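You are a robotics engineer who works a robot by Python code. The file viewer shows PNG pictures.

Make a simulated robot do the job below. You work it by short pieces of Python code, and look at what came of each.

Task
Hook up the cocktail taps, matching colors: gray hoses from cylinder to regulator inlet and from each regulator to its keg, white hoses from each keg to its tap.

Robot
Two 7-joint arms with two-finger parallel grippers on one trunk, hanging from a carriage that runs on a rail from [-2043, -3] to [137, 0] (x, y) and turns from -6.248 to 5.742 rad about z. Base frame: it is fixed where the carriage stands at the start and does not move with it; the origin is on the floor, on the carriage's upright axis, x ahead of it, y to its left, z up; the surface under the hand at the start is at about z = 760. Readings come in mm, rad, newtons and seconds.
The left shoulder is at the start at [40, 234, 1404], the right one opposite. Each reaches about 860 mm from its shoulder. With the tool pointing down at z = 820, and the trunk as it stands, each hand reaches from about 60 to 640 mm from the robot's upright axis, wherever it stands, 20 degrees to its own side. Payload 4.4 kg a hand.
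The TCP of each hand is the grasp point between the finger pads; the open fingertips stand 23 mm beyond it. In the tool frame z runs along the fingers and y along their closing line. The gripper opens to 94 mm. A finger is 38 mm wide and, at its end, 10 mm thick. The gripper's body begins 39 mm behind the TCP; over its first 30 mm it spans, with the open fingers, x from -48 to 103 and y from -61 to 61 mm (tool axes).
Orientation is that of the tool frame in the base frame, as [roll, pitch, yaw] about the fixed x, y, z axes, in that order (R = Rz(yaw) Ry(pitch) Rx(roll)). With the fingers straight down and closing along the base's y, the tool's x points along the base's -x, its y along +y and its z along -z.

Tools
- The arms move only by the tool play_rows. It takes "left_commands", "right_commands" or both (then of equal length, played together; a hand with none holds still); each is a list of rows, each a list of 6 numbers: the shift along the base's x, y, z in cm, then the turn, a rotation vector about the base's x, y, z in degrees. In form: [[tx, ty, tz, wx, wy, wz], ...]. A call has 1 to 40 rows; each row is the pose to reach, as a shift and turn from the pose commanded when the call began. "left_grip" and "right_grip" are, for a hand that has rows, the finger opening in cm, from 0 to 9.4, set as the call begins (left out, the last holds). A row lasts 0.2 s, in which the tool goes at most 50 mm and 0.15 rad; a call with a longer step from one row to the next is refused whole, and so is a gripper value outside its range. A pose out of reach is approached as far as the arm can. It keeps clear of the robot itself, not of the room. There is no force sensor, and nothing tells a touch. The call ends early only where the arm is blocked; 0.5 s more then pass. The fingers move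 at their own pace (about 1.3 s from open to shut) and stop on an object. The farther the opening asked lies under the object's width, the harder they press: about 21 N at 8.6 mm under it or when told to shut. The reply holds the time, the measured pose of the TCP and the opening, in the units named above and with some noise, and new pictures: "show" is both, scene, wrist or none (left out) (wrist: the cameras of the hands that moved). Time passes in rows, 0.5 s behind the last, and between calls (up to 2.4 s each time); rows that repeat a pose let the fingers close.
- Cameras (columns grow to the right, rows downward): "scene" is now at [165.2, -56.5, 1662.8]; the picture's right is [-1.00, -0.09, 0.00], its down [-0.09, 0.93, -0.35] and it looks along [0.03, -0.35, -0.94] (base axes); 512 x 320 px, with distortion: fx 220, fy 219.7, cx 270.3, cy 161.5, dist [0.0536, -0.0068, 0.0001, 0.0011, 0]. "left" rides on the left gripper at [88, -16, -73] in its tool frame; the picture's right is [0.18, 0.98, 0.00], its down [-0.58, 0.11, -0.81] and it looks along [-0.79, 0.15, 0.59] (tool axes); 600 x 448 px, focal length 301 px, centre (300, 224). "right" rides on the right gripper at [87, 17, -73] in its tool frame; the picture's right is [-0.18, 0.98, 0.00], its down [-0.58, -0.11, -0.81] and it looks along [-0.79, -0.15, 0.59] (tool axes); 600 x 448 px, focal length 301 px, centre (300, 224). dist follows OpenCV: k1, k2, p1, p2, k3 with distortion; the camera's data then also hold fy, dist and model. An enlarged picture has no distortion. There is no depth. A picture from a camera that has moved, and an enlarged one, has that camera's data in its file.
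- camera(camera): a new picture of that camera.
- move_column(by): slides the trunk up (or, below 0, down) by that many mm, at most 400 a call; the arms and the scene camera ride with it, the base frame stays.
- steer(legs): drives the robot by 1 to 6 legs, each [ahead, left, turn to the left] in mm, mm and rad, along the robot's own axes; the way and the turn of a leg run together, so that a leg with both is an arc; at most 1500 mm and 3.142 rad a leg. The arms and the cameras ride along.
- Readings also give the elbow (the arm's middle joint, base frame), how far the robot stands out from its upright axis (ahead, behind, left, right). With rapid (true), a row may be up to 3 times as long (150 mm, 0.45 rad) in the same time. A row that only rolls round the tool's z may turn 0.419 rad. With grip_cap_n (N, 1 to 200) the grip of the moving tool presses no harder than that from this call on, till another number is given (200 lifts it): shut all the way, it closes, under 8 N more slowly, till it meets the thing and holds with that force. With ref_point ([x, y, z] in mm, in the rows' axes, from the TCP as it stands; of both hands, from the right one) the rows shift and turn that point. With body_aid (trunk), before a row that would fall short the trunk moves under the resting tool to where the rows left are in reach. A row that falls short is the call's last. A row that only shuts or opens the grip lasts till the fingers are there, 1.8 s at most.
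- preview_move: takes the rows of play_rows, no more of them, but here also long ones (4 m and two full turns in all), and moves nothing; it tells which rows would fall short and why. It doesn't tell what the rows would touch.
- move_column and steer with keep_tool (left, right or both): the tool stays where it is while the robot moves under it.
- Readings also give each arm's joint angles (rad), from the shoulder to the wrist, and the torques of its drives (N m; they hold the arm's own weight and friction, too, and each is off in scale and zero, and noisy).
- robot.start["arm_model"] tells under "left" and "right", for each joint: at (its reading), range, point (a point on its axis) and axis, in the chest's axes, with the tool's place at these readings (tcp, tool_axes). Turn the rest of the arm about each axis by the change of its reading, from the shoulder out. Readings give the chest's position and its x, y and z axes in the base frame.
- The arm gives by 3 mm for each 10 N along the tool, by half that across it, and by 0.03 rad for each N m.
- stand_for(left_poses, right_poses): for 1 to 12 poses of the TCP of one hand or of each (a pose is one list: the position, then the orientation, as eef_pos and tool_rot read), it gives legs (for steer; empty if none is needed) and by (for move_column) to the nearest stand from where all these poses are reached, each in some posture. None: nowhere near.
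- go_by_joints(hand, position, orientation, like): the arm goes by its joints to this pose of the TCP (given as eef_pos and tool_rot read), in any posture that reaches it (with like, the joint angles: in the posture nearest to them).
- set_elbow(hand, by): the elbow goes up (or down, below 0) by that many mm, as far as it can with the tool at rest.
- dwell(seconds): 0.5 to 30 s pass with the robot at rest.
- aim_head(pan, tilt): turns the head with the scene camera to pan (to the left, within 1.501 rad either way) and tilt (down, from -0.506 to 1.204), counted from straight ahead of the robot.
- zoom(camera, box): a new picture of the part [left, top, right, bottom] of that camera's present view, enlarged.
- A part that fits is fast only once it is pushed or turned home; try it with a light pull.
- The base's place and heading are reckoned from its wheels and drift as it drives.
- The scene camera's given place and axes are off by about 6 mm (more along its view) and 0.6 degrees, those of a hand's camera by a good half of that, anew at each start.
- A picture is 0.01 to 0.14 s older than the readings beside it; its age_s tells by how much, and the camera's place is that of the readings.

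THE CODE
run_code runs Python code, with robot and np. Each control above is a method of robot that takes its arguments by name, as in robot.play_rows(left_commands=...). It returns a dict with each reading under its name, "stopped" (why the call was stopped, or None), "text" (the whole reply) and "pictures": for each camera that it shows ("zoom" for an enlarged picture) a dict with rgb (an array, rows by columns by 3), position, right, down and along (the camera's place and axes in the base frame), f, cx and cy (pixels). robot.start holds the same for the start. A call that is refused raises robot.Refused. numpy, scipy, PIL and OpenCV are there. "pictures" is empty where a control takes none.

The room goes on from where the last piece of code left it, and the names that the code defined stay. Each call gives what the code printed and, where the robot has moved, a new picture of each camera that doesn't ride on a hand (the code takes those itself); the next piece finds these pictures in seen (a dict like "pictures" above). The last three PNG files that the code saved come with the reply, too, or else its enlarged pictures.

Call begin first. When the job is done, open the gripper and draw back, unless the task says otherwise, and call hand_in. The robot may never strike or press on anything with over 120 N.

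Request:
begin()

```text
The code runs in /workdir/runs/start0.
time: 0.0
left_eef_pos: [446.8, -31.3, 1084.0]
left_tool_rot: [-3.142, 0.0, -3.141]
left_grip_width: 93.9
left_joint angles: [0.707, 0.068, -0.951, 1.695, 0.665, -2.011, 1.121]
left_joint torques: [16.65, -3.79, 5.91, 5.51, -0.06, 0.24, -0.05]
left_elbow: [298.0, 235.1, 1128.4]
right_eef_pos: [251.1, -371.3, 1110.6]
right_tool_rot: [3.141, -0.001, -3.139]
right_grip_width: 94.0
right_joint angles: [-0.168, 1.614, -0.41, 2.499, 1.115, -1.203, 1.009]
right_joint torques: [5.48, 13.68, 5.45, 1.98, 0.04, -0.05, 0.02]
right_elbow: [70.1, -607.0, 1405.0]
trunk travel left (down, up): [-541.0, 229.0]
robot x, y, heading: [-1.8, -1.9, 0.001]
stands out: [499.0, 94.0, 309.0, 681.0]
chest position: [-0.4, 0.6, 1404.8]
chest axes: [[1.0, 0.0, 0.0], [0.0, 1.0, 0.0], [0.0, 0.0, 1.0]]
head pan, tilt: [-1.478, 1.216]
at 0 s; pictures: scene
```

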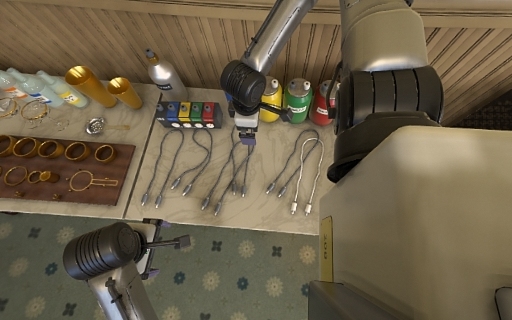

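```python
from PIL import Image
import json
print(robot.start.keys())
print(robot.start["text"])
print(json.dumps(robot.start["arm_model"],default=lambda o:o.tolist()))
def save(p,name,scale=1):
    im=Image.fromarray(p["rgb"])
    if scale!=1: im=im.resize((int(im.width*scale),int(im.height*scale)),Image.LANCZOS)
    im.save(name)
r=robot.zoom(camera="scene",box=[120,40,360,230])
print(r["text"])
p=r["pictures"]["zoom"]; print({k:(v if k!='rgb' else v.shape) for k,v in p.items()})
save(p,"z.png")
for c in ["left","right"]:
    r=robot.camera(camera=c)
    p=r["pictures"][c]; print({k:(v if k!='rgb' else v.shape) for k,v in p.items()})
    save(p,c+".png")
```

```text
dict_keys(['stopped', 'text', 'time', 'left_eef_pos', 'left_tool_rot', 'left_grip_width', 'left_joint angles', 'left_joint torques', 'left_elbow', 'right_eef_pos', 'right_tool_rot', 'right_grip_width', 'right_joint angles', 'right_joint torques', 'right_elbow', 'trunk travel left (down, up)', 'robot x, y, heading', 'stands out', 'chest position', 'chest axes', 'head pan, tilt', 'pictures', 'arm_model'])
time: 0.0
left_eef_pos: [446.8, -31.3, 1084.0]
left_tool_rot: [-3.142, 0.0, -3.141]
left_grip_width: 93.9
left_joint angles: [0.707, 0.068, -0.951, 1.695, 0.665, -2.011, 1.121]
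left_joint torques: [16.65, -3.79, 5.91, 5.51, -0.06, 0.24, -0.05]
left_elbow: [298.0, 235.1, 1128.4]
right_eef_pos: [251.1, -371.3, 1110.6]
right_tool_rot: [3.141, -0.001, -3.139]
right_grip_width: 94.0
right_joint angles: [-0.168, 1.614, -0.41, 2.499, 1.115, -1.203, 1.009]
right_joint torques: [5.48, 13.68, 5.45, 1.98, 0.04, -0.05, 0.02]
right_elbow: [70.1, -607.0, 1405.0]
trunk travel left (down, up): [-541.0, 229.0]
robot x, y, heading: [-1.8, -1.9, 0.001]
stands out: [499.0, 94.0, 309.0, 681.0]
chest position: [-0.4, 0.6, 1404.8]
chest axes: [[1.0, 0.0, 0.0], [0.0, 1.0, 0.0], [0.0, 0.0, 1.0]]
head pan, tilt: [-1.478, 1.216]
{"left": {"at": [0.70616, 0.06877, -0.95173, 1.69471, 0.66532, -2.0101, 1.12015], "range": [[-1.15192, 2.96706], [-0.40143, 2.56563], [-2.56563, 2.56563], [0.03491, 2.51327], [-2.86234, 2.86234], [-2.00713, 2.00713], [-3.00197, 3.00197]], "point": [[40.0, 161.4, 0.0], [40.0, 234.4, 0.0], [112.7, 242.1, -85.3], [297.4, 234.7, -273.8], [360.4, 148.8, -251.8], [447.6, -31.5, -157.7], [447.6, -31.5, -212.7]], "axis": [[0.0, -1.0, 0.0], [0.7609, 0.0, 0.6489], [-0.6473, -0.0688, 0.7591], [-0.5938, -0.579, -0.5588], [-0.3943, 0.8147, -0.4251], [-0.9001, -0.4357, -0.0001], [0.0, -0.0001, 1.0]], "slides": [false, false, false, false, false, false, false], "tcp": [447.7, -31.5, -319.7], "tool_axes": [[-1.0, -0.0001, 0.0], [-0.0001, 1.0, 0.0001], [0.0, 0.0001, -1.0]]}, "right": {"at": [-0.16703, 1.61478, -0.40945, 2.49914, 1.11509, -1.20183, 1.00828], "range": [[-1.15192, 2.96706], [-0.40143, 2.56563], [-2.56563, 2.56563], [0.03491, 2.51327], [-2.86234, 2.86234], [-2.00713, 2.00713], [-3.00197, 3.00197]], "point": [[40.0, -161.4, 0.0], [40.0, -234.3, 0.0], [40.8, -346.6, 4.9], [69.0, -609.0, -0.8], [141.8, -546.0, -51.2], [251.7, -371.3, -131.1], [251.7, -371.3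, -186.1]], "axis": [[0.0, -1.0, 0.0], [-0.9861, 0.0, 0.1663], [0.0073, -0.999, 0.0434], [0.5449, 0.0403, 0.8375], [0.4965, 0.7893, -0.3611], [0.8465, -0.5324, 0.0003], [0.0001, -0.0005, -1.0]], "slides": [false, false, false, false, false, false, false], "tcp": [251.7, -371.4, -293.1], "tool_axes": [[-1.0, -0.0012, -0.0001], [-0.0012, 1.0, -0.0006], [0.0001, -0.0005, -1.0]]}}
1.70 times; it has an f, cx and cy of its own
{'position': array([ 165.2,  -56.5, 1662.8]), 'right': array([-0.9958, -0.0916,  0.    ]), 'down': array([-0.0859,  0.9339, -0.347 ]), 'along': array([ 0.0318, -0.3455, -0.9379]), 'f': 374.6, 'cx': 305.6, 'cy': 203.8, 'age_s': 0.079, 'rgb': (320, 512, 3)}
{'position': array([ 361.6,  -48.2, 1155.2]), 'right': array([-0.1833,  0.9831,  0.0011]), 'down': array([0.5822, 0.1077, 0.8059]), 'along': array([ 0.7921,  0.1484, -0.592 ]), 'f': 301.1, 'cx': 300.0, 'cy': 224.0, 'age_s': 0.104, 'rgb': (448, 600, 3)}
{'position': array([ 166. , -355.7, 1182.6]), 'right': array([0.1827, 0.9831, 0.    ]), 'down': array([ 0.5819, -0.1081,  0.806 ]), 'along': array([ 0.7924, -0.1473, -0.5919]), 'f': 301.1, 'cx': 300.0, 'cy': 224.0, 'age_s': 0.109, 'rgb': (448, 600, 3)}
at 0 s; pictures: z.png, left.png, right.png
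```

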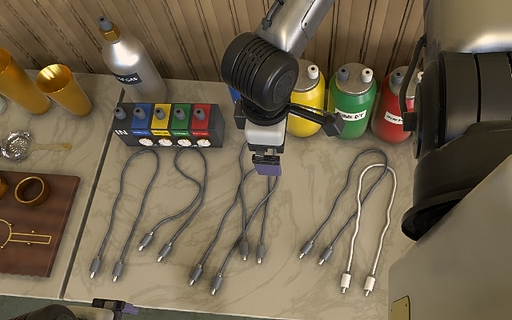

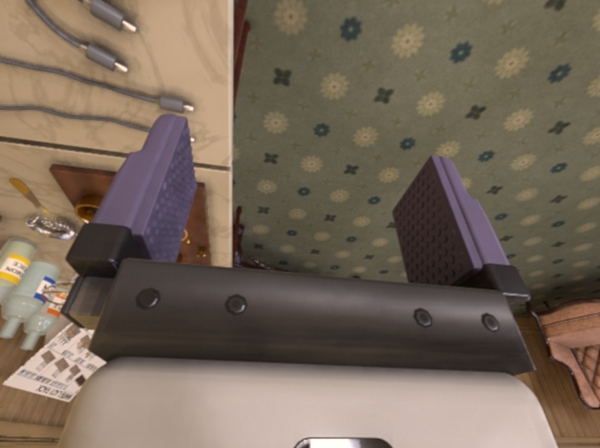

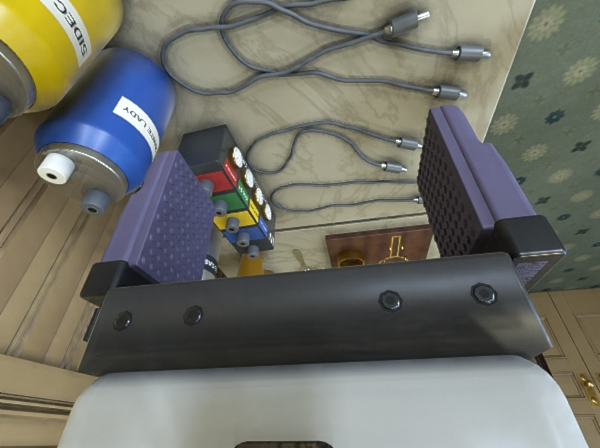

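```python
r=robot.aim_head(pan=-1.5,tilt=0.6); save(r["pictures"]["scene"],"a.png",2)
r=robot.aim_head(pan=-0.6,tilt=0.6); save(r["pictures"]["scene"],"b.png",2)
r=robot.aim_head(pan=1.2,tilt=0.6); save(r["pictures"]["scene"],"c.png",2)
print(r["text"])
```

```text
time: 5.2
left_eef_pos: [446.8, -31.3, 1084.0]
left_tool_rot: [-3.142, 0.0, -3.141]
left_grip_width: 93.9
left_joint angles: [0.707, 0.068, -0.951, 1.695, 0.665, -2.011, 1.121]
left_joint torques: [16.29, -4.06, 5.81, 5.48, -0.07, 0.24, -0.09]
left_elbow: [298.0, 235.1, 1128.4]
right_eef_pos: [251.1, -371.2, 1110.6]
right_tool_rot: [3.141, -0.001, -3.139]
right_grip_width: 94.0
right_joint angles: [-0.168, 1.614, -0.41, 2.499, 1.115, -1.203, 1.009]
right_joint torques: [5.6, 13.55, 5.48, 2.04, 0.1, -0.03, 0.02]
right_elbow: [70.1, -607.0, 1405.0]
trunk travel left (down, up): [-541.0, 229.0]
robot x, y, heading: [-1.8, -1.9, 0.001]
stands out: [499.0, 94.0, 309.0, 681.0]
chest position: [-0.4, 0.6, 1404.8]
chest axes: [[1.0, 0.0, 0.0], [0.0, 1.0, 0.0], [0.0, 0.0, 1.0]]
head pan, tilt: [1.201, 0.599]
at 5 s; pictures: scene, a.png, b.png, c.png
```

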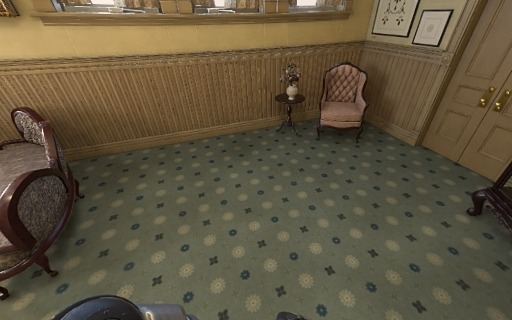

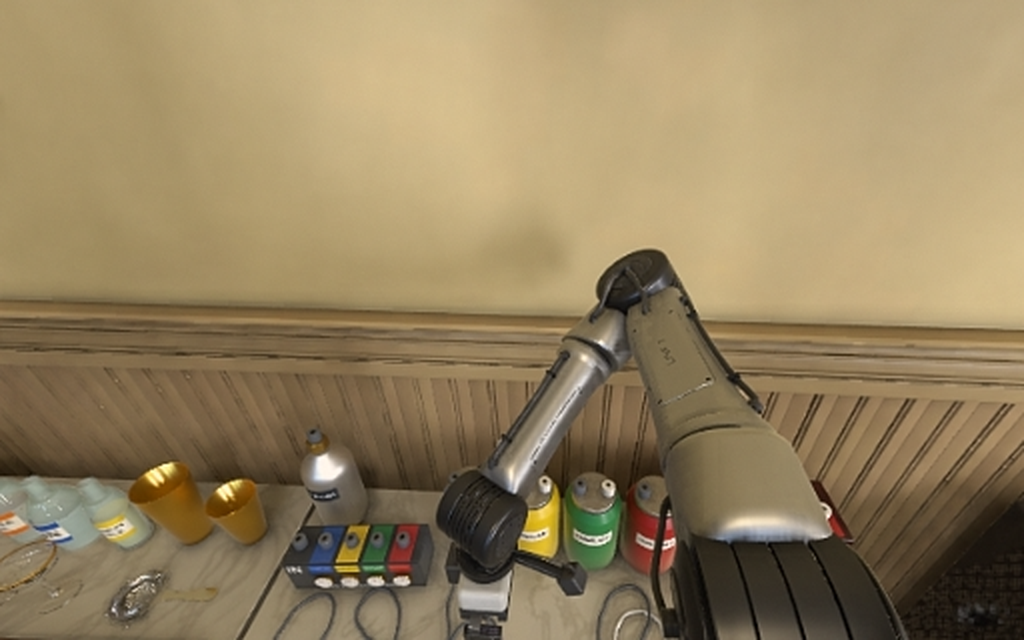

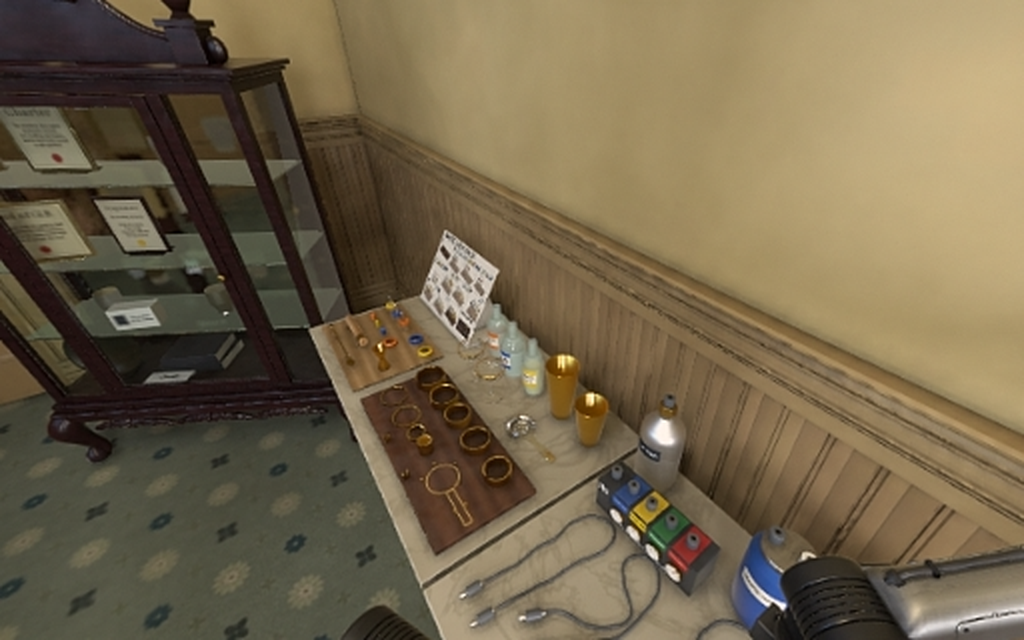

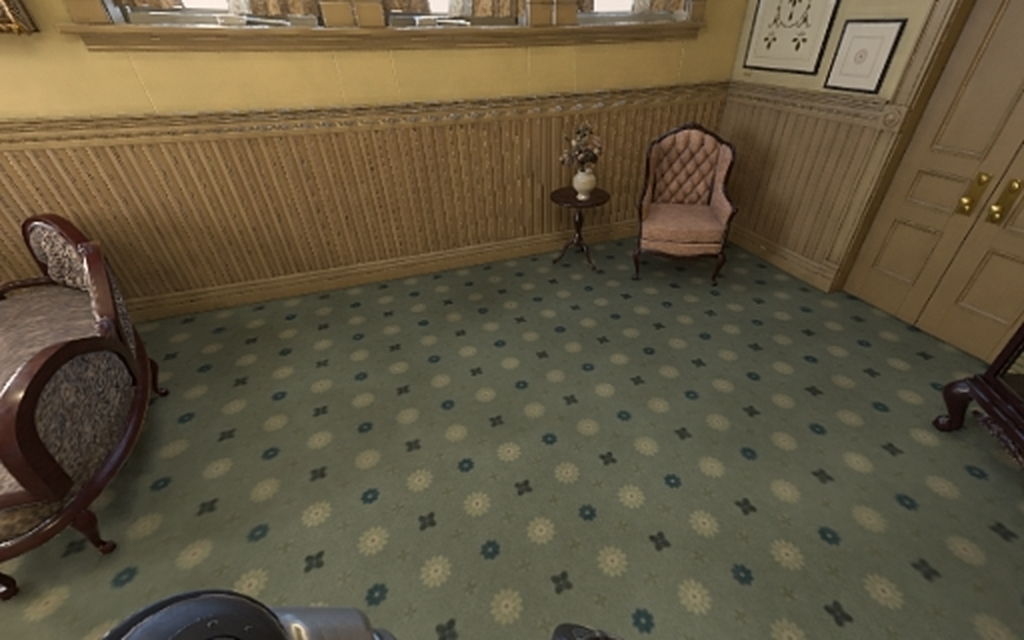

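```python
import cv2
from scipy.spatial.transform import Rotation as Rot
def ray(p,u,v):
    if p.get("dist") is not None:
        K=np.array([[p["f"],0,p["cx"]],[0,p.get("fy",p["f"]),p["cy"]],[0,0,1.]])
        x,y=cv2.undistortPoints(np.array([[[u,v]]],float),K,np.array(p["dist"],float))[0,0]
    else:
        x=(u-p["cx"])/p["f"]; y=(v-p["cy"])/p["f"]
    d=np.array(p["along"])+x*np.array(p["right"])+y*np.array(p["down"])
    return np.array(p["position"],float),d/np.linalg.norm(d)
def onz(p,u,v,z=760):
    o,d=ray(p,u,v); return o+d*(z-o[2])/d[2]
def proj(p,X):
    d=np.array(X,float)-p["position"]; c=np.array([d@p["right"],d@p["down"],d@p["along"]])
    if p.get("dist") is not None:
        K=np.array([[p["f"],0,p["cx"]],[0,p.get("fy",p["f"]),p["cy"]],[0,0,1.]])
        return cv2.projectPoints(c[None],np.zeros(3),np.zeros(3),K,np.array(p["dist"],float))[0][0,0]
    return np.array([p["cx"]+p["f"]*c[0]/c[2],p["cy"]+p["f"]*c[1]/c[2]])
p0=robot.start["pictures"]["scene"]; print({k:(v if k!='rgb' else v.shape) for k,v in p0.items()})
for uv in [(200,88),(140,84),(128,220),(318,235),(295,210),(308,212),(145,200),(190,128),(298,122)]:
    print(uv,onz(p0,*uv).round())
r=robot.move_column(by=150); print(r["text"])
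r=robot.aim_head(pan=-1.5,tilt=1.2)
```

```text
{'position': array([ 165.2,  -56.5, 1662.8]), 'right': array([-0.9958, -0.0916,  0.    ]), 'down': array([-0.0859,  0.9339, -0.347 ]), 'along': array([ 0.0318, -0.3455, -0.9379]), 'f': 220.0, 'cx': 270.3, 'cy': 161.5, 'fy': 219.7, 'dist': array([ 0.0536, -0.0068,  0.0001,  0.0011,  0.    ]), 'model': 'radial', 'age_s': 0.079, 'rgb': (320, 512, 3)}
(200, 88) [ 577. -743.  760.]
(140, 84) [ 871. -735.  760.]
(128, 220) [727. -95. 760.]
(318, 235) [ -15. -104.  760.]
(295, 210) [  78. -190.  760.]
(308, 212) [  25. -187.  760.]
(145, 200) [ 686. -177.  760.]
(190, 128) [ 579. -519.  760.]
(298, 122) [  85. -597.  760.]
time: 7.6
left_eef_pos: [447.9, -31.8, 1234.3]
left_tool_rot: [-3.142, 0.0, -3.141]
left_grip_width: 93.9
left_joint angles: [0.707, 0.068, -0.951, 1.695, 0.665, -2.012, 1.121]
left_joint torques: [16.24, -3.43, 6.01, 5.73, -0.04, 0.28, -0.08]
left_elbow: [298.4, 235.3, 1282.0]
right_eef_pos: [251.3, -371.5, 1261.5]
right_tool_rot: [3.141, -0.001, -3.139]
right_grip_width: 94.0
right_joint angles: [-0.162, 1.62, -0.412, 2.501, 1.119, -1.201, 1.009]
right_joint torques: [6.22, 14.23, 5.78, 2.64, 0.12, 0.04, 0.0]
right_elbow: [67.9, -607.9, 1554.5]
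trunk travel left (down, up): [-691.0, 79.0]
robot x, y, heading: [-1.8, -1.9, 0.001]
stands out: [499.0, 94.0, 309.0, 681.0]
chest position: [1.7, 0.1, 1553.5]
chest axes: [[1.0, 0.0, 0.0001], [0.0, 1.0, 0.0], [-0.0001, 0.0, 1.0]]
head pan, tilt: [1.201, 0.599]
at 10 s; pictures: scene
```

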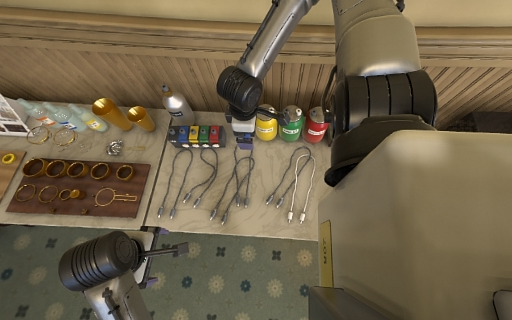

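```python
r=robot.steer(legs=[[0,0,-np.pi/2]]); print(r["text"])
r=robot.aim_head(pan=0,tilt=1.1); save(r["pictures"]["scene"],"a.png",2)
```

```text
time: 14.7
left_eef_pos: [-36.3, -447.6, 1233.8]
left_tool_rot: [-3.141, -0.001, 1.56]
left_grip_width: 93.9
left_joint angles: [0.707, 0.068, -0.951, 1.696, 0.667, -2.012, 1.121]
left_joint torques: [16.36, -3.5, 5.92, 5.74, 0.03, 0.28, -0.05]
left_elbow: [235.0, -297.6, 1280.4]
right_eef_pos: [-372.1, -249.0, 1260.7]
right_tool_rot: [3.141, 0.0, 1.562]
right_grip_width: 94.0
right_joint angles: [-0.162, 1.618, -0.412, 2.501, 1.119, -1.199, 1.009]
right_joint torques: [6.2, 13.4, 5.69, 2.1, 0.13, -0.15, -0.04]
right_elbow: [-611.4, -63.2, 1555.3]
trunk travel left (down, up): [-690.0, 80.0]
robot x, y, heading: [2.4, -0.6, -1.577]
stands out: [499.0, 94.0, 309.0, 681.0]
chest position: [1.8, -0.0, 1553.6]
chest axes: [[-0.0097, -1.0, 0.0], [1.0, -0.0097, 0.0001], [-0.0001, 0.0, 1.0]]
head pan, tilt: [-1.501, 1.199]
at 17 s; pictures: scene, a.png
```

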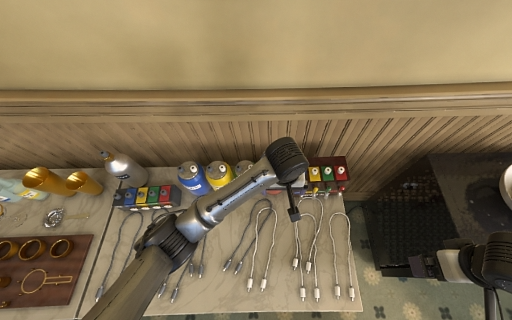

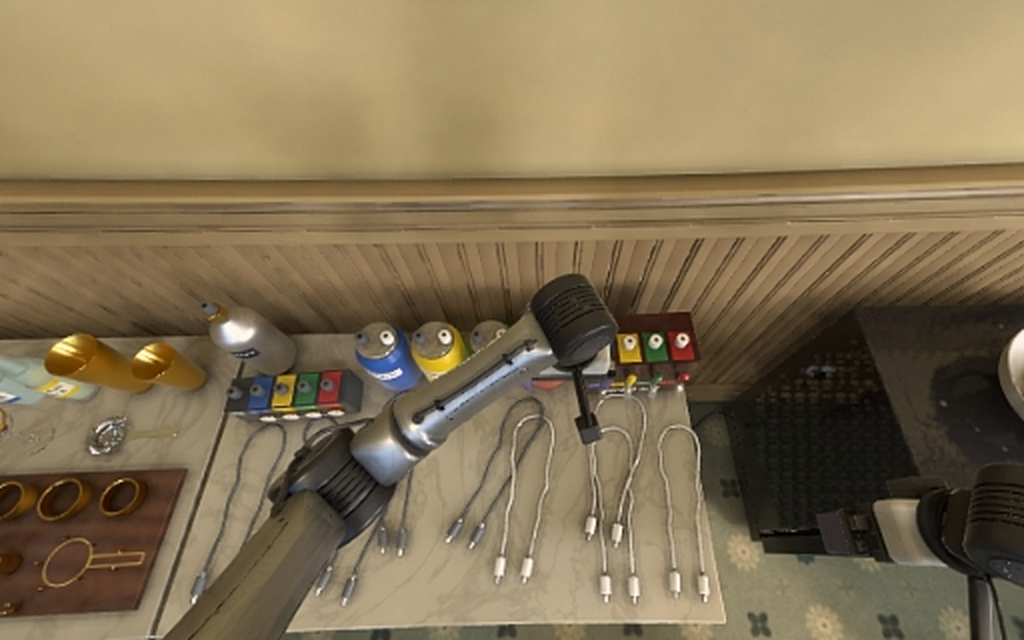

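```python
import time
S={}
def upd(r):
    for k,v in r.items():
        if k not in("pictures","text"): S[k]=v
    if r.get("stopped"): print("STOPPED:",r["stopped"])
    return r
upd(r)
def pos(h): return np.array(S[h+"_eef_pos"],float)
def rot(h): return Rot.from_euler("xyz",S[h+"_tool_rot"])
def down(yaw_deg): return Rot.from_euler("xyz",[np.pi,0,np.radians(yaw_deg)])
def mkrows(h,wps,step=35,astep=0.12,hold=0):
    # wps: list of (pos,Rot or None); straight segments
    P0=pos(h);R0=rot(h); rows=[];Pc,Rc=P0,R0
    for P,R in wps:
        P=Pc if P is None else np.array(P,float); R=Rc if R is None else R
        dv=(R*Rc.inv()).as_rotvec()
        n=max(1,int(np.ceil(max(np.linalg.norm(P-Pc)/step,np.linalg.norm(dv)/astep))))
        for i in range(1,n+1):
            t=i/n; Pi=Pc+(P-Pc)*t; Ri=Rot.from_rotvec(dv*t)*Rc
            rows.append(list((Pi-P0)/10)+list(np.degrees((Ri*R0.inv()).as_rotvec())))
        Pc,Rc=P,R
    rows+= [rows[-1]]*hold
    return [[float(x) for x in r_] for r_ in rows]
def go(h,P=None,R=None,wps=None,grip=None,step=35,astep=0.12,hold=0,show=None,**kw):
    if wps is None: wps=[(P,R)]
    rows=mkrows(h,wps,step,astep,hold)
    assert len(rows)<=40,len(rows)
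    a={h+"_commands":rows}
    if grip is not None: a[h+"_grip"]=grip/10
    if show: a["show"]=show
    r=robot.play_rows(**a,**kw); upd(r)
    return r
def st(h=None):
    for h in ([h] if h else ["left","right"]):
        print(h,pos(h),np.degrees(S[h+"_tool_rot"]).round(1),"grip",S[h+"_grip_width"],"q",S[h+"_joint angles"],"elbow",S[h+"_elbow"])
def prev(h,P=None,R=None,wps=None):
    if wps is None: wps=[(P,R)]
    rows=mkrows(h,wps,45,0.14)
    r=robot.preview_move(**{h+"_commands":rows}); print(r["text"]); return r
def cam(c):
    r=robot.camera(camera=c); upd(r); return r["pictures"][c]
def zoom(c,box):
    r=robot.zoom(camera=c,box=[int(b) for b in box]); return r["pictures"]["zoom"]
prev("left",[430,-250,1230],down(90))
```

```text
every row is in reach
at 17 s; pictures: scene
```

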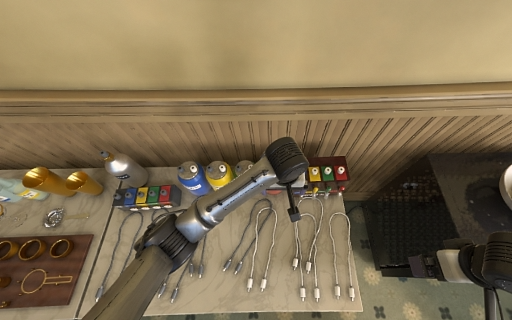

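```python
r=go("left",[520,-130,1230],down(90)); st()
r=robot.aim_head(pan=0,tilt=1.2); upd(r); ps=r["pictures"]["scene"]; save(ps,"a.png",2)
save(zoom("scene",[90,110,250,210]),"b.png",2)
save(zoom("scene",[220,110,380,210]),"c.png",2)
```

```text
left [ 285.7 -264.8 1229.9] [-1.799e+02  1.000e-01  9.000e+01] grip 93.9 q [0.621, 1.267, -1.208, 2.513, 0.969, -1.461, 1.236] elbow [582.3, -133.9, 1444.7]
right [-372.2 -248.9 1260.7] [180.    0.   89.5] grip 94.0 q [-0.162, 1.621, -0.412, 2.501, 1.121, -1.199, 1.009] elbow [-611.4, -63.2, 1555.3]
at 21 s; pictures: scene, a.png, b.png, c.png
```

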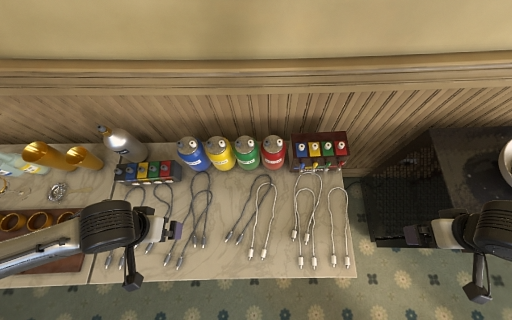

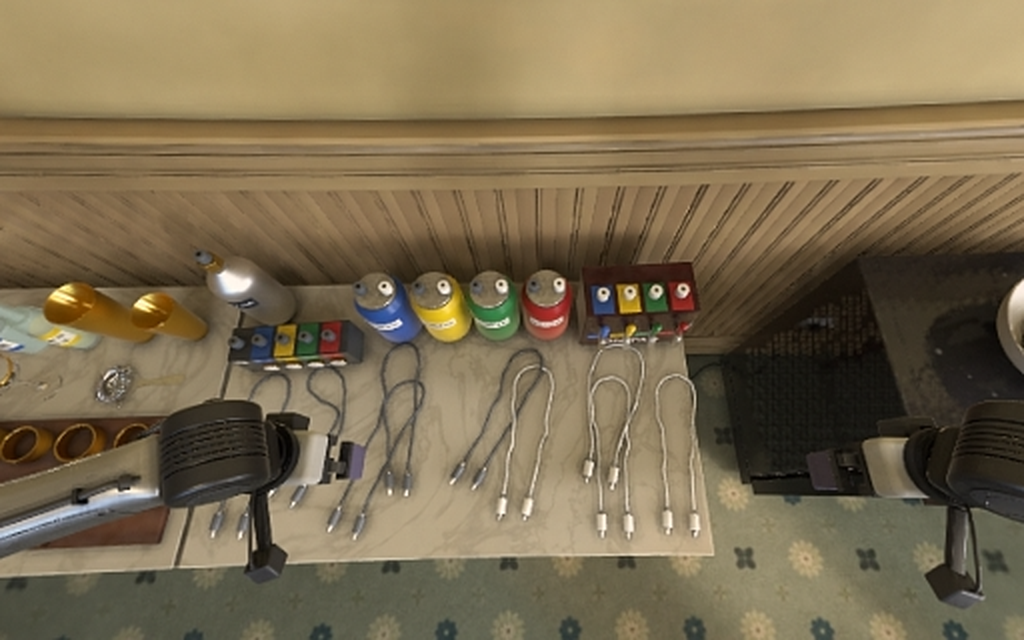

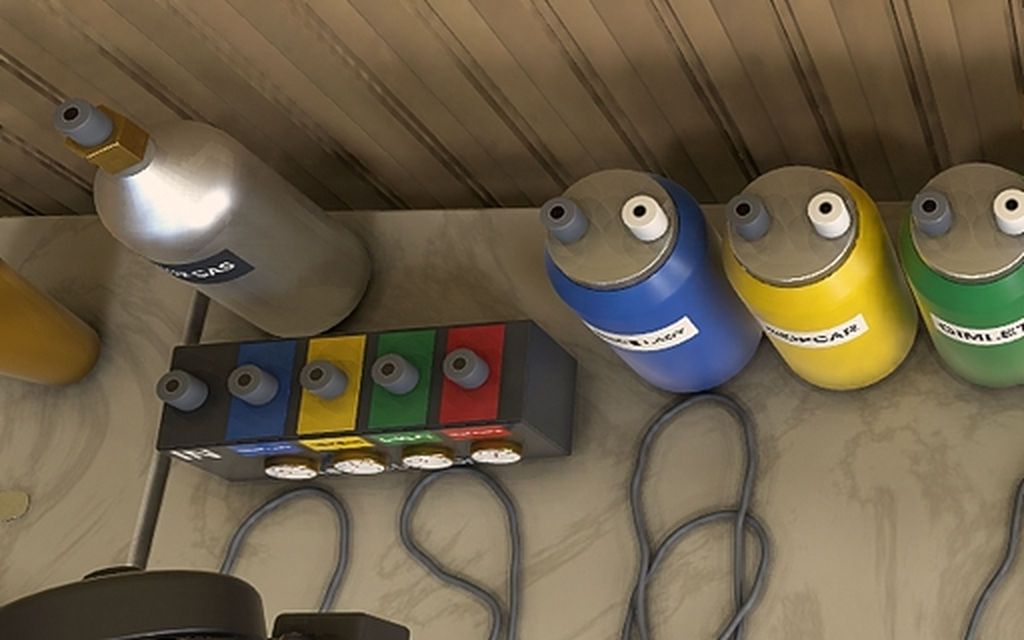

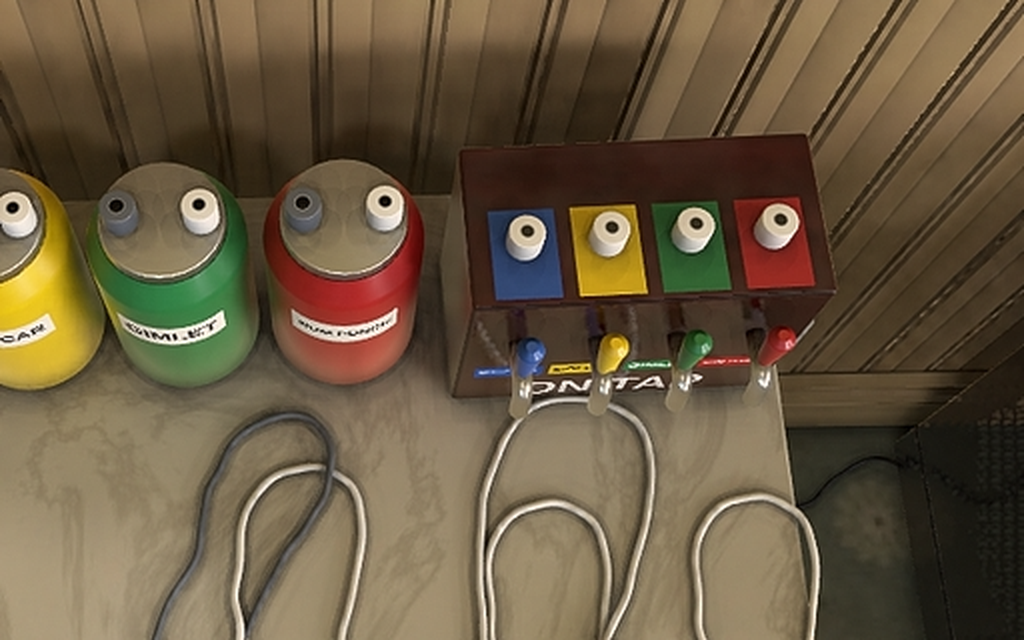

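```python
from scipy.optimize import least_squares
AM=robot.start["arm_model"]
def chest():
    return np.array(S["chest position"],float), np.array(S["chest axes"],float).T
def fk_chest(h,q):
    m=AM[h]; R=np.eye(3); t=np.zeros(3); pts=[]
    for i in range(7):
        a=np.array(m["axis"][i],float); a/=np.linalg.norm(a); p=np.array(m["point"][i],float)
        pts.append(R@p+t)
        Ri=Rot.from_rotvec(a*(q[i]-m["at"][i])).as_matrix()
        t=R@(p-Ri@p)+t; R=R@Ri
    return R@np.array(m["tcp"])+t, R@np.array(m["tool_axes"]).T, np.array(pts)
def fk(h,q,ch=None):
    c,A=ch or chest(); P,R,pts=fk_chest(h,q)
    return A@P+c, A@R, pts@A.T+c
for h in["left","right"]:
    P,R,pts=fk(h,S[h+"_joint angles"]); print(P-pos(h),(Rot.from_matrix(R)*rot(h).inv()).as_rotvec()); print(pts.round())
    print(np.linalg.norm(np.diff(pts,axis=0),axis=1))
def mkchest(x,head,z):
    return np.array([x,0,z],float), Rot.from_euler("z",head).as_matrix()
def ik(h,P,R,q0,ch=None,w=0.02,wm=0.0):
    lo,hi=np.array(AM[h]["range"]).T
    Rm=R.as_matrix(); q0=np.clip(q0,lo+1e-3,hi-1e-3)
    def f(q):
        p,r_,_=fk(h,q,ch)
        return np.r_[(p-P)/10,Rot.from_matrix(r_@Rm.T).as_rotvec()*30,w*(q-q0),wm*((q-(lo+hi)/2)/(hi-lo)*2)**3]
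    s=least_squares(f,q0,bounds=(lo,hi),max_nfev=60)
    return s.x,np.linalg.norm(s.fun[:6]),np.min(np.r_[s.x-lo,hi-s.x])
def tool(pitch,az=-90,flip=False):
    # fingers point to azimuth az (deg), 'pitch' deg below horizontal (90=down, >90 leans back); camera on top / far side
    a=np.radians(az);p=np.radians(pitch)
    z=np.array([np.cos(a)*np.cos(p),np.sin(a)*np.cos(p),-np.sin(p)])
    x=np.array([np.cos(a)*np.sin(p),np.sin(a)*np.sin(p),np.cos(p)])
    if flip: x=-x
    return Rot.from_matrix(np.c_[x,np.cross(z,x),z])
def go(h,P=None,R=None,wps=None,grip=None,step=35,astep=0.12,hold=0,show=None,**kw):
    if wps is None: wps=[(P,R)]
    rows=mkrows(h,wps,step,astep,hold)
    assert len(rows)<=40,len(rows)
    a={h+"_commands":rows}
    if grip is not None: a[h+"_grip"]=grip/10
    if show: a["show"]=show
    r=robot.play_rows(**a,**kw); upd(r)
    tgt=[w[0] for w in wps if w[0] is not None]
    if tgt and np.linalg.norm(pos(h)-tgt[-1])>4: print("!! off target",(pos(h)-tgt[-1]).round(1), r["text"].split("time:")[0])
    return r
print(r["text"])
for uv in [(108,261),(122,261),(168,258),(181,260),(195,239),(204,241),(229,235),(240,237),(252,253),(264,253),(294,234),(307,237),(301,261),(314,262),(334,259),(347,261),(357,278),(342,178)]:
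    print(uv,onz(ps,*uv,768).round())
```

```text
[ 0.9709493  -0.98319883 -0.05909956] [ 0.00134837 -0.0016795  -0.00104792]
[[ 162.  -42. 1552.]
 [ 235.  -42. 1552.]
 [ 342.  -63. 1525.]
 [ 582. -137. 1444.]
 [ 495. -194. 1415.]
 [ 287. -266. 1392.]
 [ 287. -266. 1337.]]
[ 73.00350538 112.34682566 264.021161   108.77898106 221.29480134
  55.        ]
[-0.73120954  0.79734589 -0.00474349] [ 0.00066253  0.00095321 -0.00020663]
[[-161.  -39. 1552.]
 [-234.  -38. 1552.]
 [-346.  -38. 1558.]
 [-609.  -64. 1554.]
 [-546. -137. 1503.]
 [-373. -248. 1423.]
 [-373. -248. 1368.]]
[ 72.90350057 112.41508151 263.98519023 108.67331197 221.32824344
  55.        ]
time: 20.5
left_eef_pos: [285.5, -265.0, 1229.9]
left_tool_rot: [-3.139, 0.001, 1.57]
left_grip_width: 93.9
left_joint angles: [0.621, 1.265, -1.208, 2.513, 0.969, -1.463, 1.237]
left_joint torques: [7.24, 9.26, 6.52, 3.91, -0.08, 0.22, -0.05]
left_elbow: [582.3, -133.9, 1444.7]
right_eef_pos: [-372.3, -249.0, 1260.7]
right_tool_rot: [3.141, 0.0, 1.562]
right_grip_width: 94.0
right_joint angles: [-0.162, 1.621, -0.412, 2.501, 1.121, -1.199, 1.009]
right_joint torques: [5.78, 13.44, 5.44, 2.29, 0.03, -0.07, 0.0]
right_elbow: [-611.4, -63.2, 1555.3]
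trunk travel left (down, up): [-690.0, 80.0]
robot x, y, heading: [2.4, -0.7, -1.577]
stands out: [312.0, 94.0, 651.0, 681.0]
chest position: [1.0, -0.2, 1552.2]
chest axes: [[-0.0098, -1.0, 0.0], [1.0, -0.0098, 0.0], [0.0, 0.0, 1.0]]
head pan, tilt: [0.002, 1.201]
(108, 261) [ 682. -180.  768.]
(122, 261) [ 625. -178.  768.]
(168, 258) [ 436. -184.  768.]
(181, 260) [ 380. -175.  768.]
(195, 239) [ 332. -258.  768.]
(204, 241) [ 291. -249.  768.]
(229, 235) [ 182. -272.  768.]
(240, 237) [ 133. -263.  768.]
(252, 253) [  78. -197.  768.]
(264, 253) [  26. -197.  768.]
(294, 234) [-109. -273.  768.]
(307, 237) [-166. -261.  768.]
(301, 261) [-133. -165.  768.]
(314, 262) [-188. -161.  768.]
(334, 259) [-275. -172.  768.]
(347, 261) [-329. -165.  768.]
(357, 278) [-360. -102.  768.]
(342, 178) [-357. -534.  768.]
at 21 s; pictures: none, as the robot has not moved
```

```python
rng=np.random.default_rng(0)
def iks(h,P,R,ch=None,n=25):
    lo,hi=np.array(AM[h]["range"]).T; out=[]
    for i in range(n):
        q,e,m=ik(h,np.array(P,float),R,lo+(hi-lo)*rng.random(7),ch,w=0.0,wm=0.3)
        if e<0.1 and not any(np.abs(q-o[0]).max()<0.3 for o in out): out.append((q,e,m))
    out.sort(key=lambda o:-o[2])
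    for q,e,m in out: print("  ",q.round(2),"m%.2f"%m,"elbow",fk(h,q,ch)[2][3].round())
    return out
ch=mkchest(0,-np.pi/2,1400)
for h,P,R in [("left",[330,-260,775],tool(90)),("left",[330,-260,775],tool(110)),("left",[330,-640,1020],tool(20)),("left",[550,-540,900],tool(20)),("right",[-150,-200,775],tool(110)),("right",[-150,-600,1020],tool(20))]:
    print(h,P); iks(h,P,R,ch,12)
```

```text
left [330, -260, 775]
   [ 0.41  0.94 -1.52  1.65  0.63 -0.83 -2.06] m0.86 elbow [ 519. -138. 1175.]
   [ 0.28  0.93 -1.33  1.65 -2.52  0.88  0.99] m0.34 elbow [ 516. -115. 1163.]
   [ 0.99 -0.35  2.41  1.65  2.51  0.79 -1.97] m0.05 elbow [ 126. -327. 1183.]
   [ 2.97  2.43  2.55  1.65 -2.63  1.11  0.56] m0.00 elbow [ 466.  -14. 1105.]
left [330, -260, 775]
   [ 0.5   0.86 -1.53  1.5  -2.04  1.05  0.76] m0.82 elbow [ 499. -170. 1166.]
   [ 0.52  0.86 -1.56  1.5   1.11 -1.04 -2.38] m0.63 elbow [ 499. -173. 1169.]
   [ 0.02 -0.3   0.73  1.5   2.67  1.6  -0.66] m0.10 elbow [ 142.  -72. 1037.]
   [ 1.02 -0.32  2.39  1.5   1.79  0.69 -1.37] m0.08 elbow [ 138. -337. 1191.]
   [ 1.01 -0.33  2.37  1.5  -1.34 -0.71  1.78] m0.07 elbow [ 135. -334. 1189.]
left [330, -640, 1020]
   [ 0.32 -0.1   0.41  1.47  0.44 -0.64  2.44] m0.30 elbow [ 208. -185. 1054.]
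   [ 0.8   0.84 -1.35  1.47  2.71  0.63  1.78] m0.15 elbow [ 493. -241. 1216.]
   [ 0.28  0.01  0.26  1.47 -2.74  0.59 -0.49] m0.12 elbow [ 246. -173. 1049.]
left [550, -540, 900]
   [ 0.55  0.96 -1.34  0.99 -1.67 -0.48 -0.03] m0.95 elbow [ 524. -171. 1199.]
   [ 0.14  0.53  0.1   0.99 -1.16  0.35 -1.57] m0.93 elbow [ 426. -115. 1085.]
   [ 0.25  0.26  0.64  0.99 -1.79  0.68 -1.51] m0.66 elbow [ 349. -152. 1060.]
   [ 0.28  0.22  0.74  0.99  1.27 -0.74  1.61] m0.62 elbow [ 337. -163. 1060.]
right [-150, -200, 775]
   [ 0.44  0.59 -1.59  1.63  0.86 -1.19 -1.95] m0.81 elbow [-416. -180. 1102.]
   [ 0.52  0.58 -1.7   1.63 -2.25  1.14  1.24] m0.62 elbow [-414. -199. 1111.]
   [-0.33 -0.28  0.06  1.63  2.86  1.63 -0.08] m0.00 elbow [-133.   48. 1049.]
right [-150, -600, 1020]
   [ 0.67  0.55 -1.24  1.62 -0.43 -0.99 -1.62] m0.89 elbow [-406. -257. 1145.]
   [ 0.38  0.39 -0.77  1.62  2.67  0.83  1.12] m0.20 elbow [-355. -193. 1079.]
   [ 0.15 -0.35  0.15  1.62 -0.07 -0.52  2.83] m0.05 elbow [-110. -124. 1055.]
at 21 s; pictures: none, as the robot has not moved
```

```python
print("L"); oL=iks("left",[450,-400,1180],tool(40),None,15)
print("R"); oR=iks("right",[-200,-400,1180],tool(40),None,15)
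```

```text
L
   [ 0.2   1.47 -1.02  2.06 -0.23 -0.59 -1.43] m0.45 elbow [ 604.  -75. 1491.]
   [-0.08 -0.    0.71  2.06  0.58 -1.29  2.51] m0.40 elbow [ 255.  -37. 1177.]
   [-0.32  0.37  0.42  2.06 -2.51  1.   -0.18] m0.35 elbow [ 384.   37. 1217.]
   [ 1.47 -0.04  2.39  2.06  2.78  1.57 -2.46] m0.08 elbow [ 237. -413. 1491.]
   [ 0.66  1.48 -1.51  2.06  2.86  0.61  1.8 ] m0.00 elbow [ 605.  -87. 1502.]
R
   [ 0.42  0.87 -1.21  2.25 -0.17 -1.31 -1.76] m0.26 elbow [-502. -154. 1316.]
   [-0.28 -0.24  0.03  2.25 -0.06 -1.09  2.93] m0.07 elbow [-145.   34. 1194.]
at 21 s; pictures: none, as the robot has not moved
```

```python
def gj(h,P,R,like):
    r=robot.go_by_joints(hand=h,position=[float(x) for x in P],orientation=[float(x) for x in R.as_euler("xyz")],like=[float(x) for x in like]); upd(r); return r
r=gj("left",[450,-400,1180],tool(40),oL[0][0]); st("left")
r=gj("right",[-200,-400,1180],tool(40),oR[0][0]); st("right")
pl=cam("left"); pr=cam("right"); save(pl,"a.png",1.6); save(pr,"b.png",1.6)
```

```text
left [ 450.6 -399.7 1180. ] [179.9 -50.  -89.9] grip 93.9 q [0.206, 1.468, -1.031, 2.058, -0.237, -0.585, -1.419] elbow [603.6, -78.1, 1493.9]
right [-200.9 -399.4 1180.1] [179.7 -50.  -89.8] grip 94.0 q [0.435, 0.866, -1.227, 2.25, -0.169, -1.316, -1.759] elbow [-500.9, -155.9, 1316.2]
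at 28 s; pictures: scene, a.png, b.png
```

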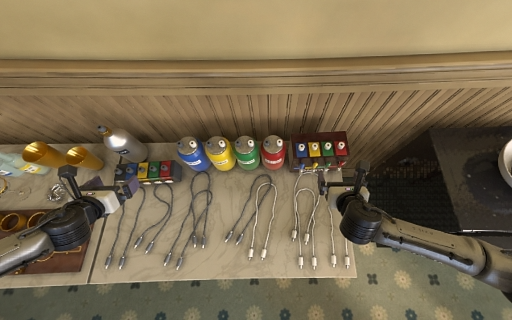

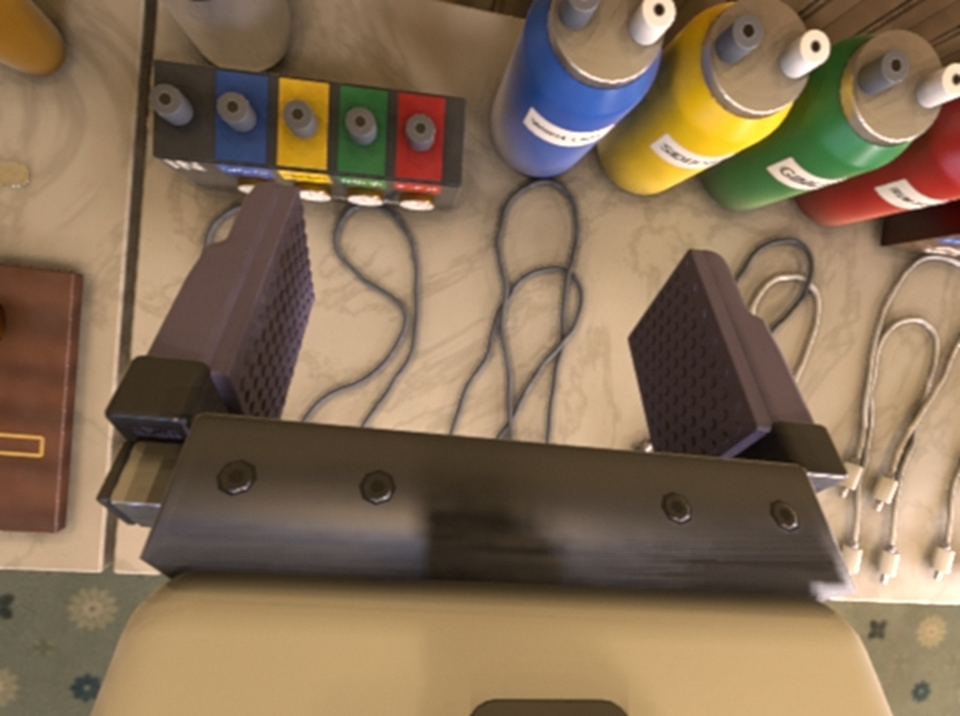

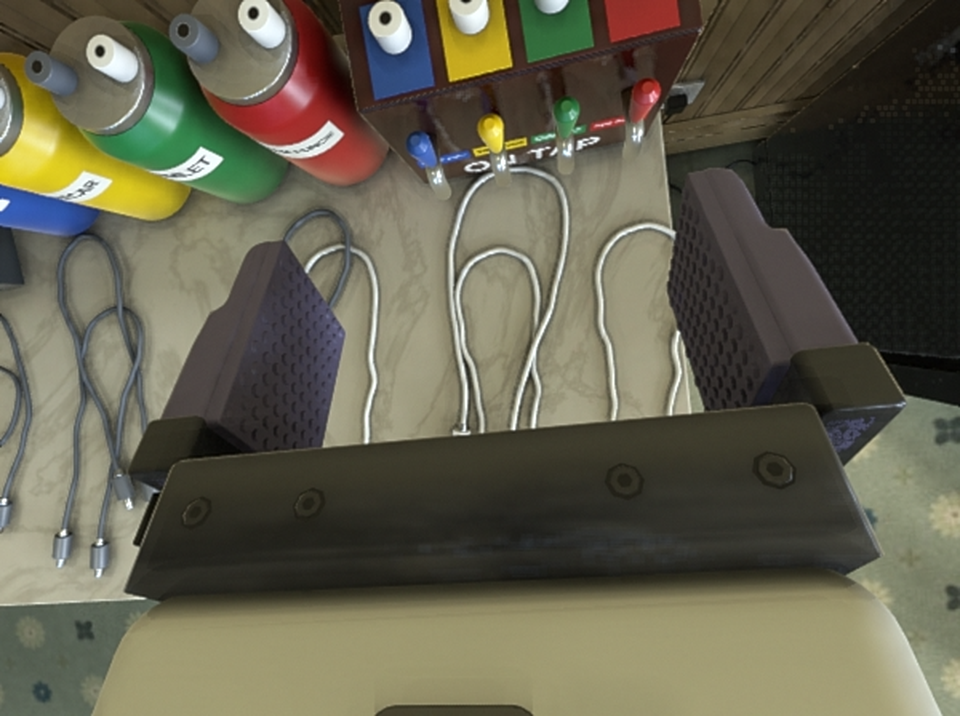

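```python
zA=zoom("scene",[90,165,250,275]); zB=zoom("scene",[210,165,370,275])
zC=zoom("scene",[215,222,295,272])
print(zA["rgb"].shape,zA["f"])
save(zA,"a.png",2.4); save(zB,"b.png",2.4); save(zC,"c.png",2)
```

```text
(320, 512, 3) 647.4
at 28 s; pictures: a.png, b.png, c.png
```

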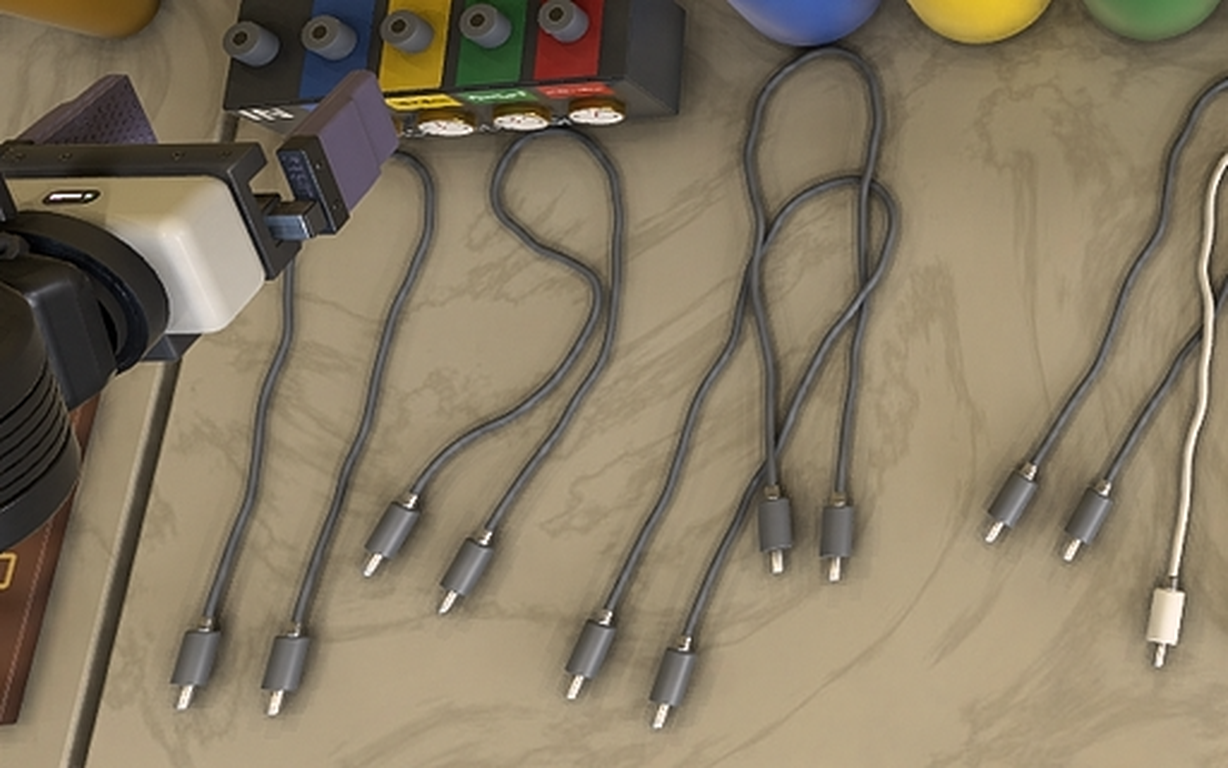

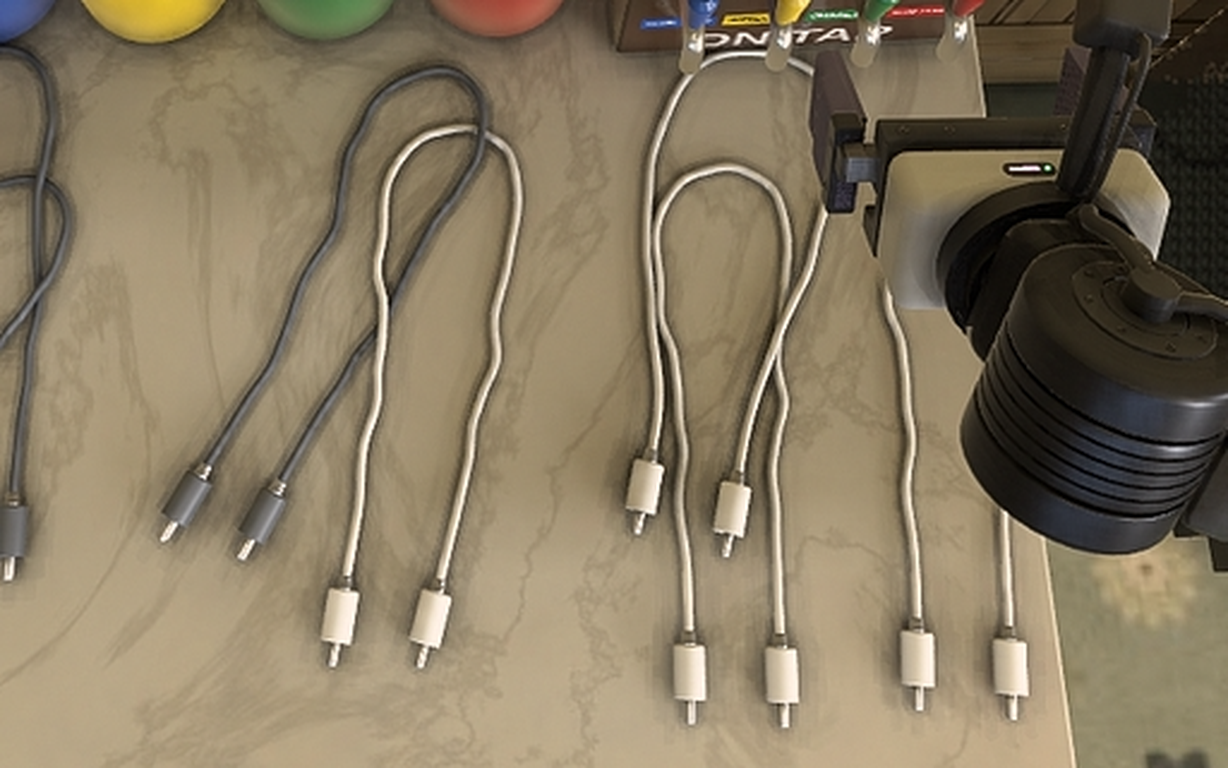

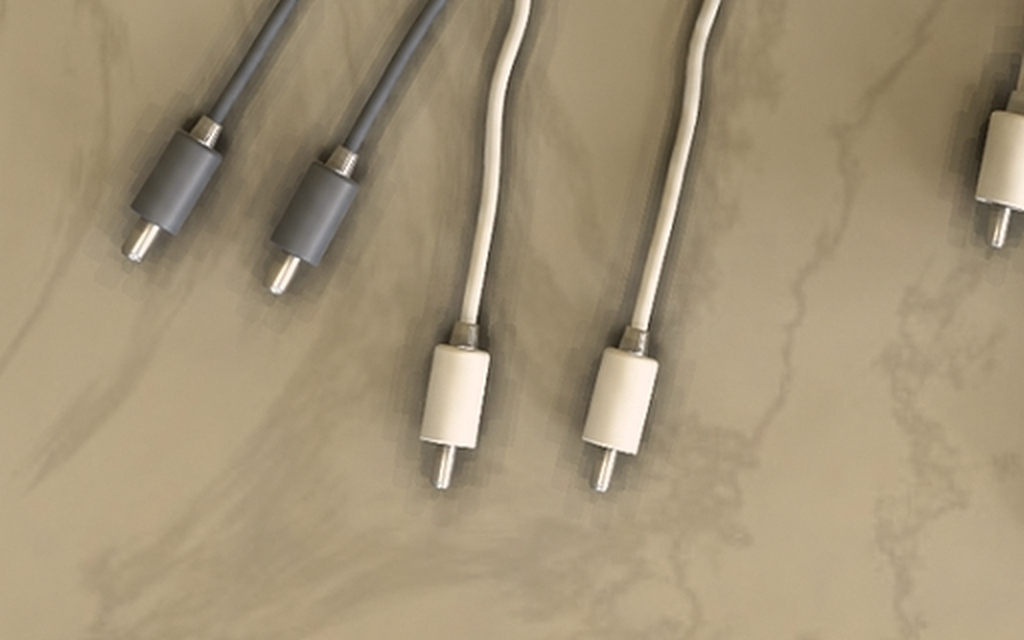

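```python
def L(p,pts,s):
    X=np.array([onz(p,u/s,v/s,763) for u,v in pts]); return np.linalg.norm(np.diff(X,axis=0),axis=1).sum()
print("G1",L(zA,[(209,618),(250,500),(265,390),(287,340),(292,260),(305,205),(345,165),(400,152),(430,185),(425,245),(390,325),(365,425),(345,475),(297,622)],2.4))
print("G2",L(zA,[(412,490),(455,442),(530,405),(585,345),(598,290),(575,262),(520,235),(496,195),(510,150),(555,130),(600,155),(620,215),(610,345),(560,430),(487,528)],2.4))
print("G3",L(zA,[(607,608),(670,490),(700,395),(735,340),(760,250),(790,205),(850,180),(890,205),(880,270),(820,355),(770,460),(720,555),(686,635)],2.4))
print("G4",L(zA,[(772,484),(770,350),(756,280),(757,230),(748,150),(770,85),(820,50),(865,70),(878,120),(864,200),(862,300),(850,400),(840,490)],2.4))
print("G5",L(zB,[(207,462),(275,360),(305,275),(335,225),(350,145),(385,90),(435,68),(475,90),(482,150),(420,245),(370,340),(280,478)],2.4))
print("W1",L(zB,[(347,575),(365,440),(378,400),(380,260),(388,180),(420,140),(470,128),(510,150),(518,215),(496,320),(495,365),(475,420),(440,578)],2.4))
print("W2",L(zB,[(652,447),(660,400),(648,300),(655,150),(690,75),(750,52),(810,70),(835,130),(825,215),(775,350),(738,470)],2.4))
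print("W3",L(zB,[(687,630),(683,440),(675,360),(660,300),(662,210),(690,178),(730,168),(775,190),(787,250),(778,350),(784,400),(774,470),(780,633)],2.4))
a=[onz(zC,u/2,v/2,770) for u,v in[(464,324),(462,347),(448,445),(442,488),(427,395),(484,400)]]
print(np.round(a,1)); print([np.linalg.norm(a[i]-a[i+1]) for i in range(5)])
def tri(rays):
    A=np.zeros((3,3));b=np.zeros(3)
    for o,d in rays:
        M=np.eye(3)-np.outer(d,d);A+=M;b+=M@o
    X=np.linalg.solve(A,b)
    return X,[float(np.linalg.norm(np.cross(X-o,d)).round(1)) for o,d in rays]
z1=zoom("scene",[90,110,250,210]); z2=zoom("scene",[220,110,380,210])
for n,a,b in [("rIN",(175,385),(163,101)),("rB",(244,381),(232,106)),("rY",(317,375),(298,115)),("rG",(389,371),(360,121)),("rR",(459,363),(422,128)),("kBw",(637,212),(658,10)),("kYg",(744,207),(747,31)),("kYw",(825,208),(816,45))]:
    print(n,tri([ray(z1,a[0]/2,a[1]/2),ray(pl,b[0]/1.6,b[1]/1.6)]))
for n,a,b in [("kGg",(117,205),(38,66)),("kGw",(199,203),(99,51)),("kRg",(302,203),(184,29)),("kRw",(385,201),(255,11)),("tB",(527,231),(385,18))]:
    print(n,tri([ray(z2,a[0]/2,a[1]/2),ray(pr,b[0]/1.6,b[1]/1.6)]))
```

```text
G1 652.4574946014922
G2 645.2237684451159
G3 642.2427247484787
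G4 637.7309247025752
G5 645.4856478975321
W1 643.235227382383
W2 638.0492883778657
W3 641.8909787121839
[[  81.8 -220.7  770. ]
 [  82.3 -213.4  770. ]
 [  86.3 -182.6  770. ]
 [  88.  -169.2  770. ]
 [  93.8 -198.3  770. ]
 [  74.4 -196.5  770. ]]
[np.float64(7.365984123584208), np.float64(31.10906819019091), np.float64(13.418910047232481), np.float64(29.624417875637935), np.float64(19.530808554912298)]
rIN (array([ 682.2706833 , -552.15090571,  862.231196  ]), [1.0, 1.0])
rB (array([ 625.5342512 , -551.59257474,  875.13699763]), [2.3, 2.3])
rY (array([ 576.24849121, -555.53269763,  872.74306712]), [1.4, 1.4])
rG (array([ 527.61838308, -559.8283065 ,  870.01197456]), [2.1, 2.1])
rR (array([ 476.45477232, -562.68957645,  874.34634461]), [1.0, 1.0])
kBw (array([ 326.25493919, -630.95115605,  972.17371681]), [0.1, 0.1])
kYg (array([ 256.57761152, -634.62551855,  968.67950112]), [1.2, 1.2])
kYw (array([ 202.6244589 , -633.7222147 ,  970.33788995]), [0.1, 0.1])
kGg (array([ 132.93683019, -633.38984   ,  972.61883262]), [0.5, 0.5])
kGw (array([  78.61401717, -632.54875453,  975.25878009]), [1.0, 1.0])
kRg (array([  10.50694924, -633.1590594 ,  974.81958584]), [0.1, 0.1])
kRw (array([ -44.17451808, -633.43044037,  975.88362137]), [0.3, 0.3])
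tB (array([-135.09007848, -606.95472634,  982.46788931]), [1.1, 1.1])
at 28 s; pictures: 030_zoom.png, 031_zoom.png
```

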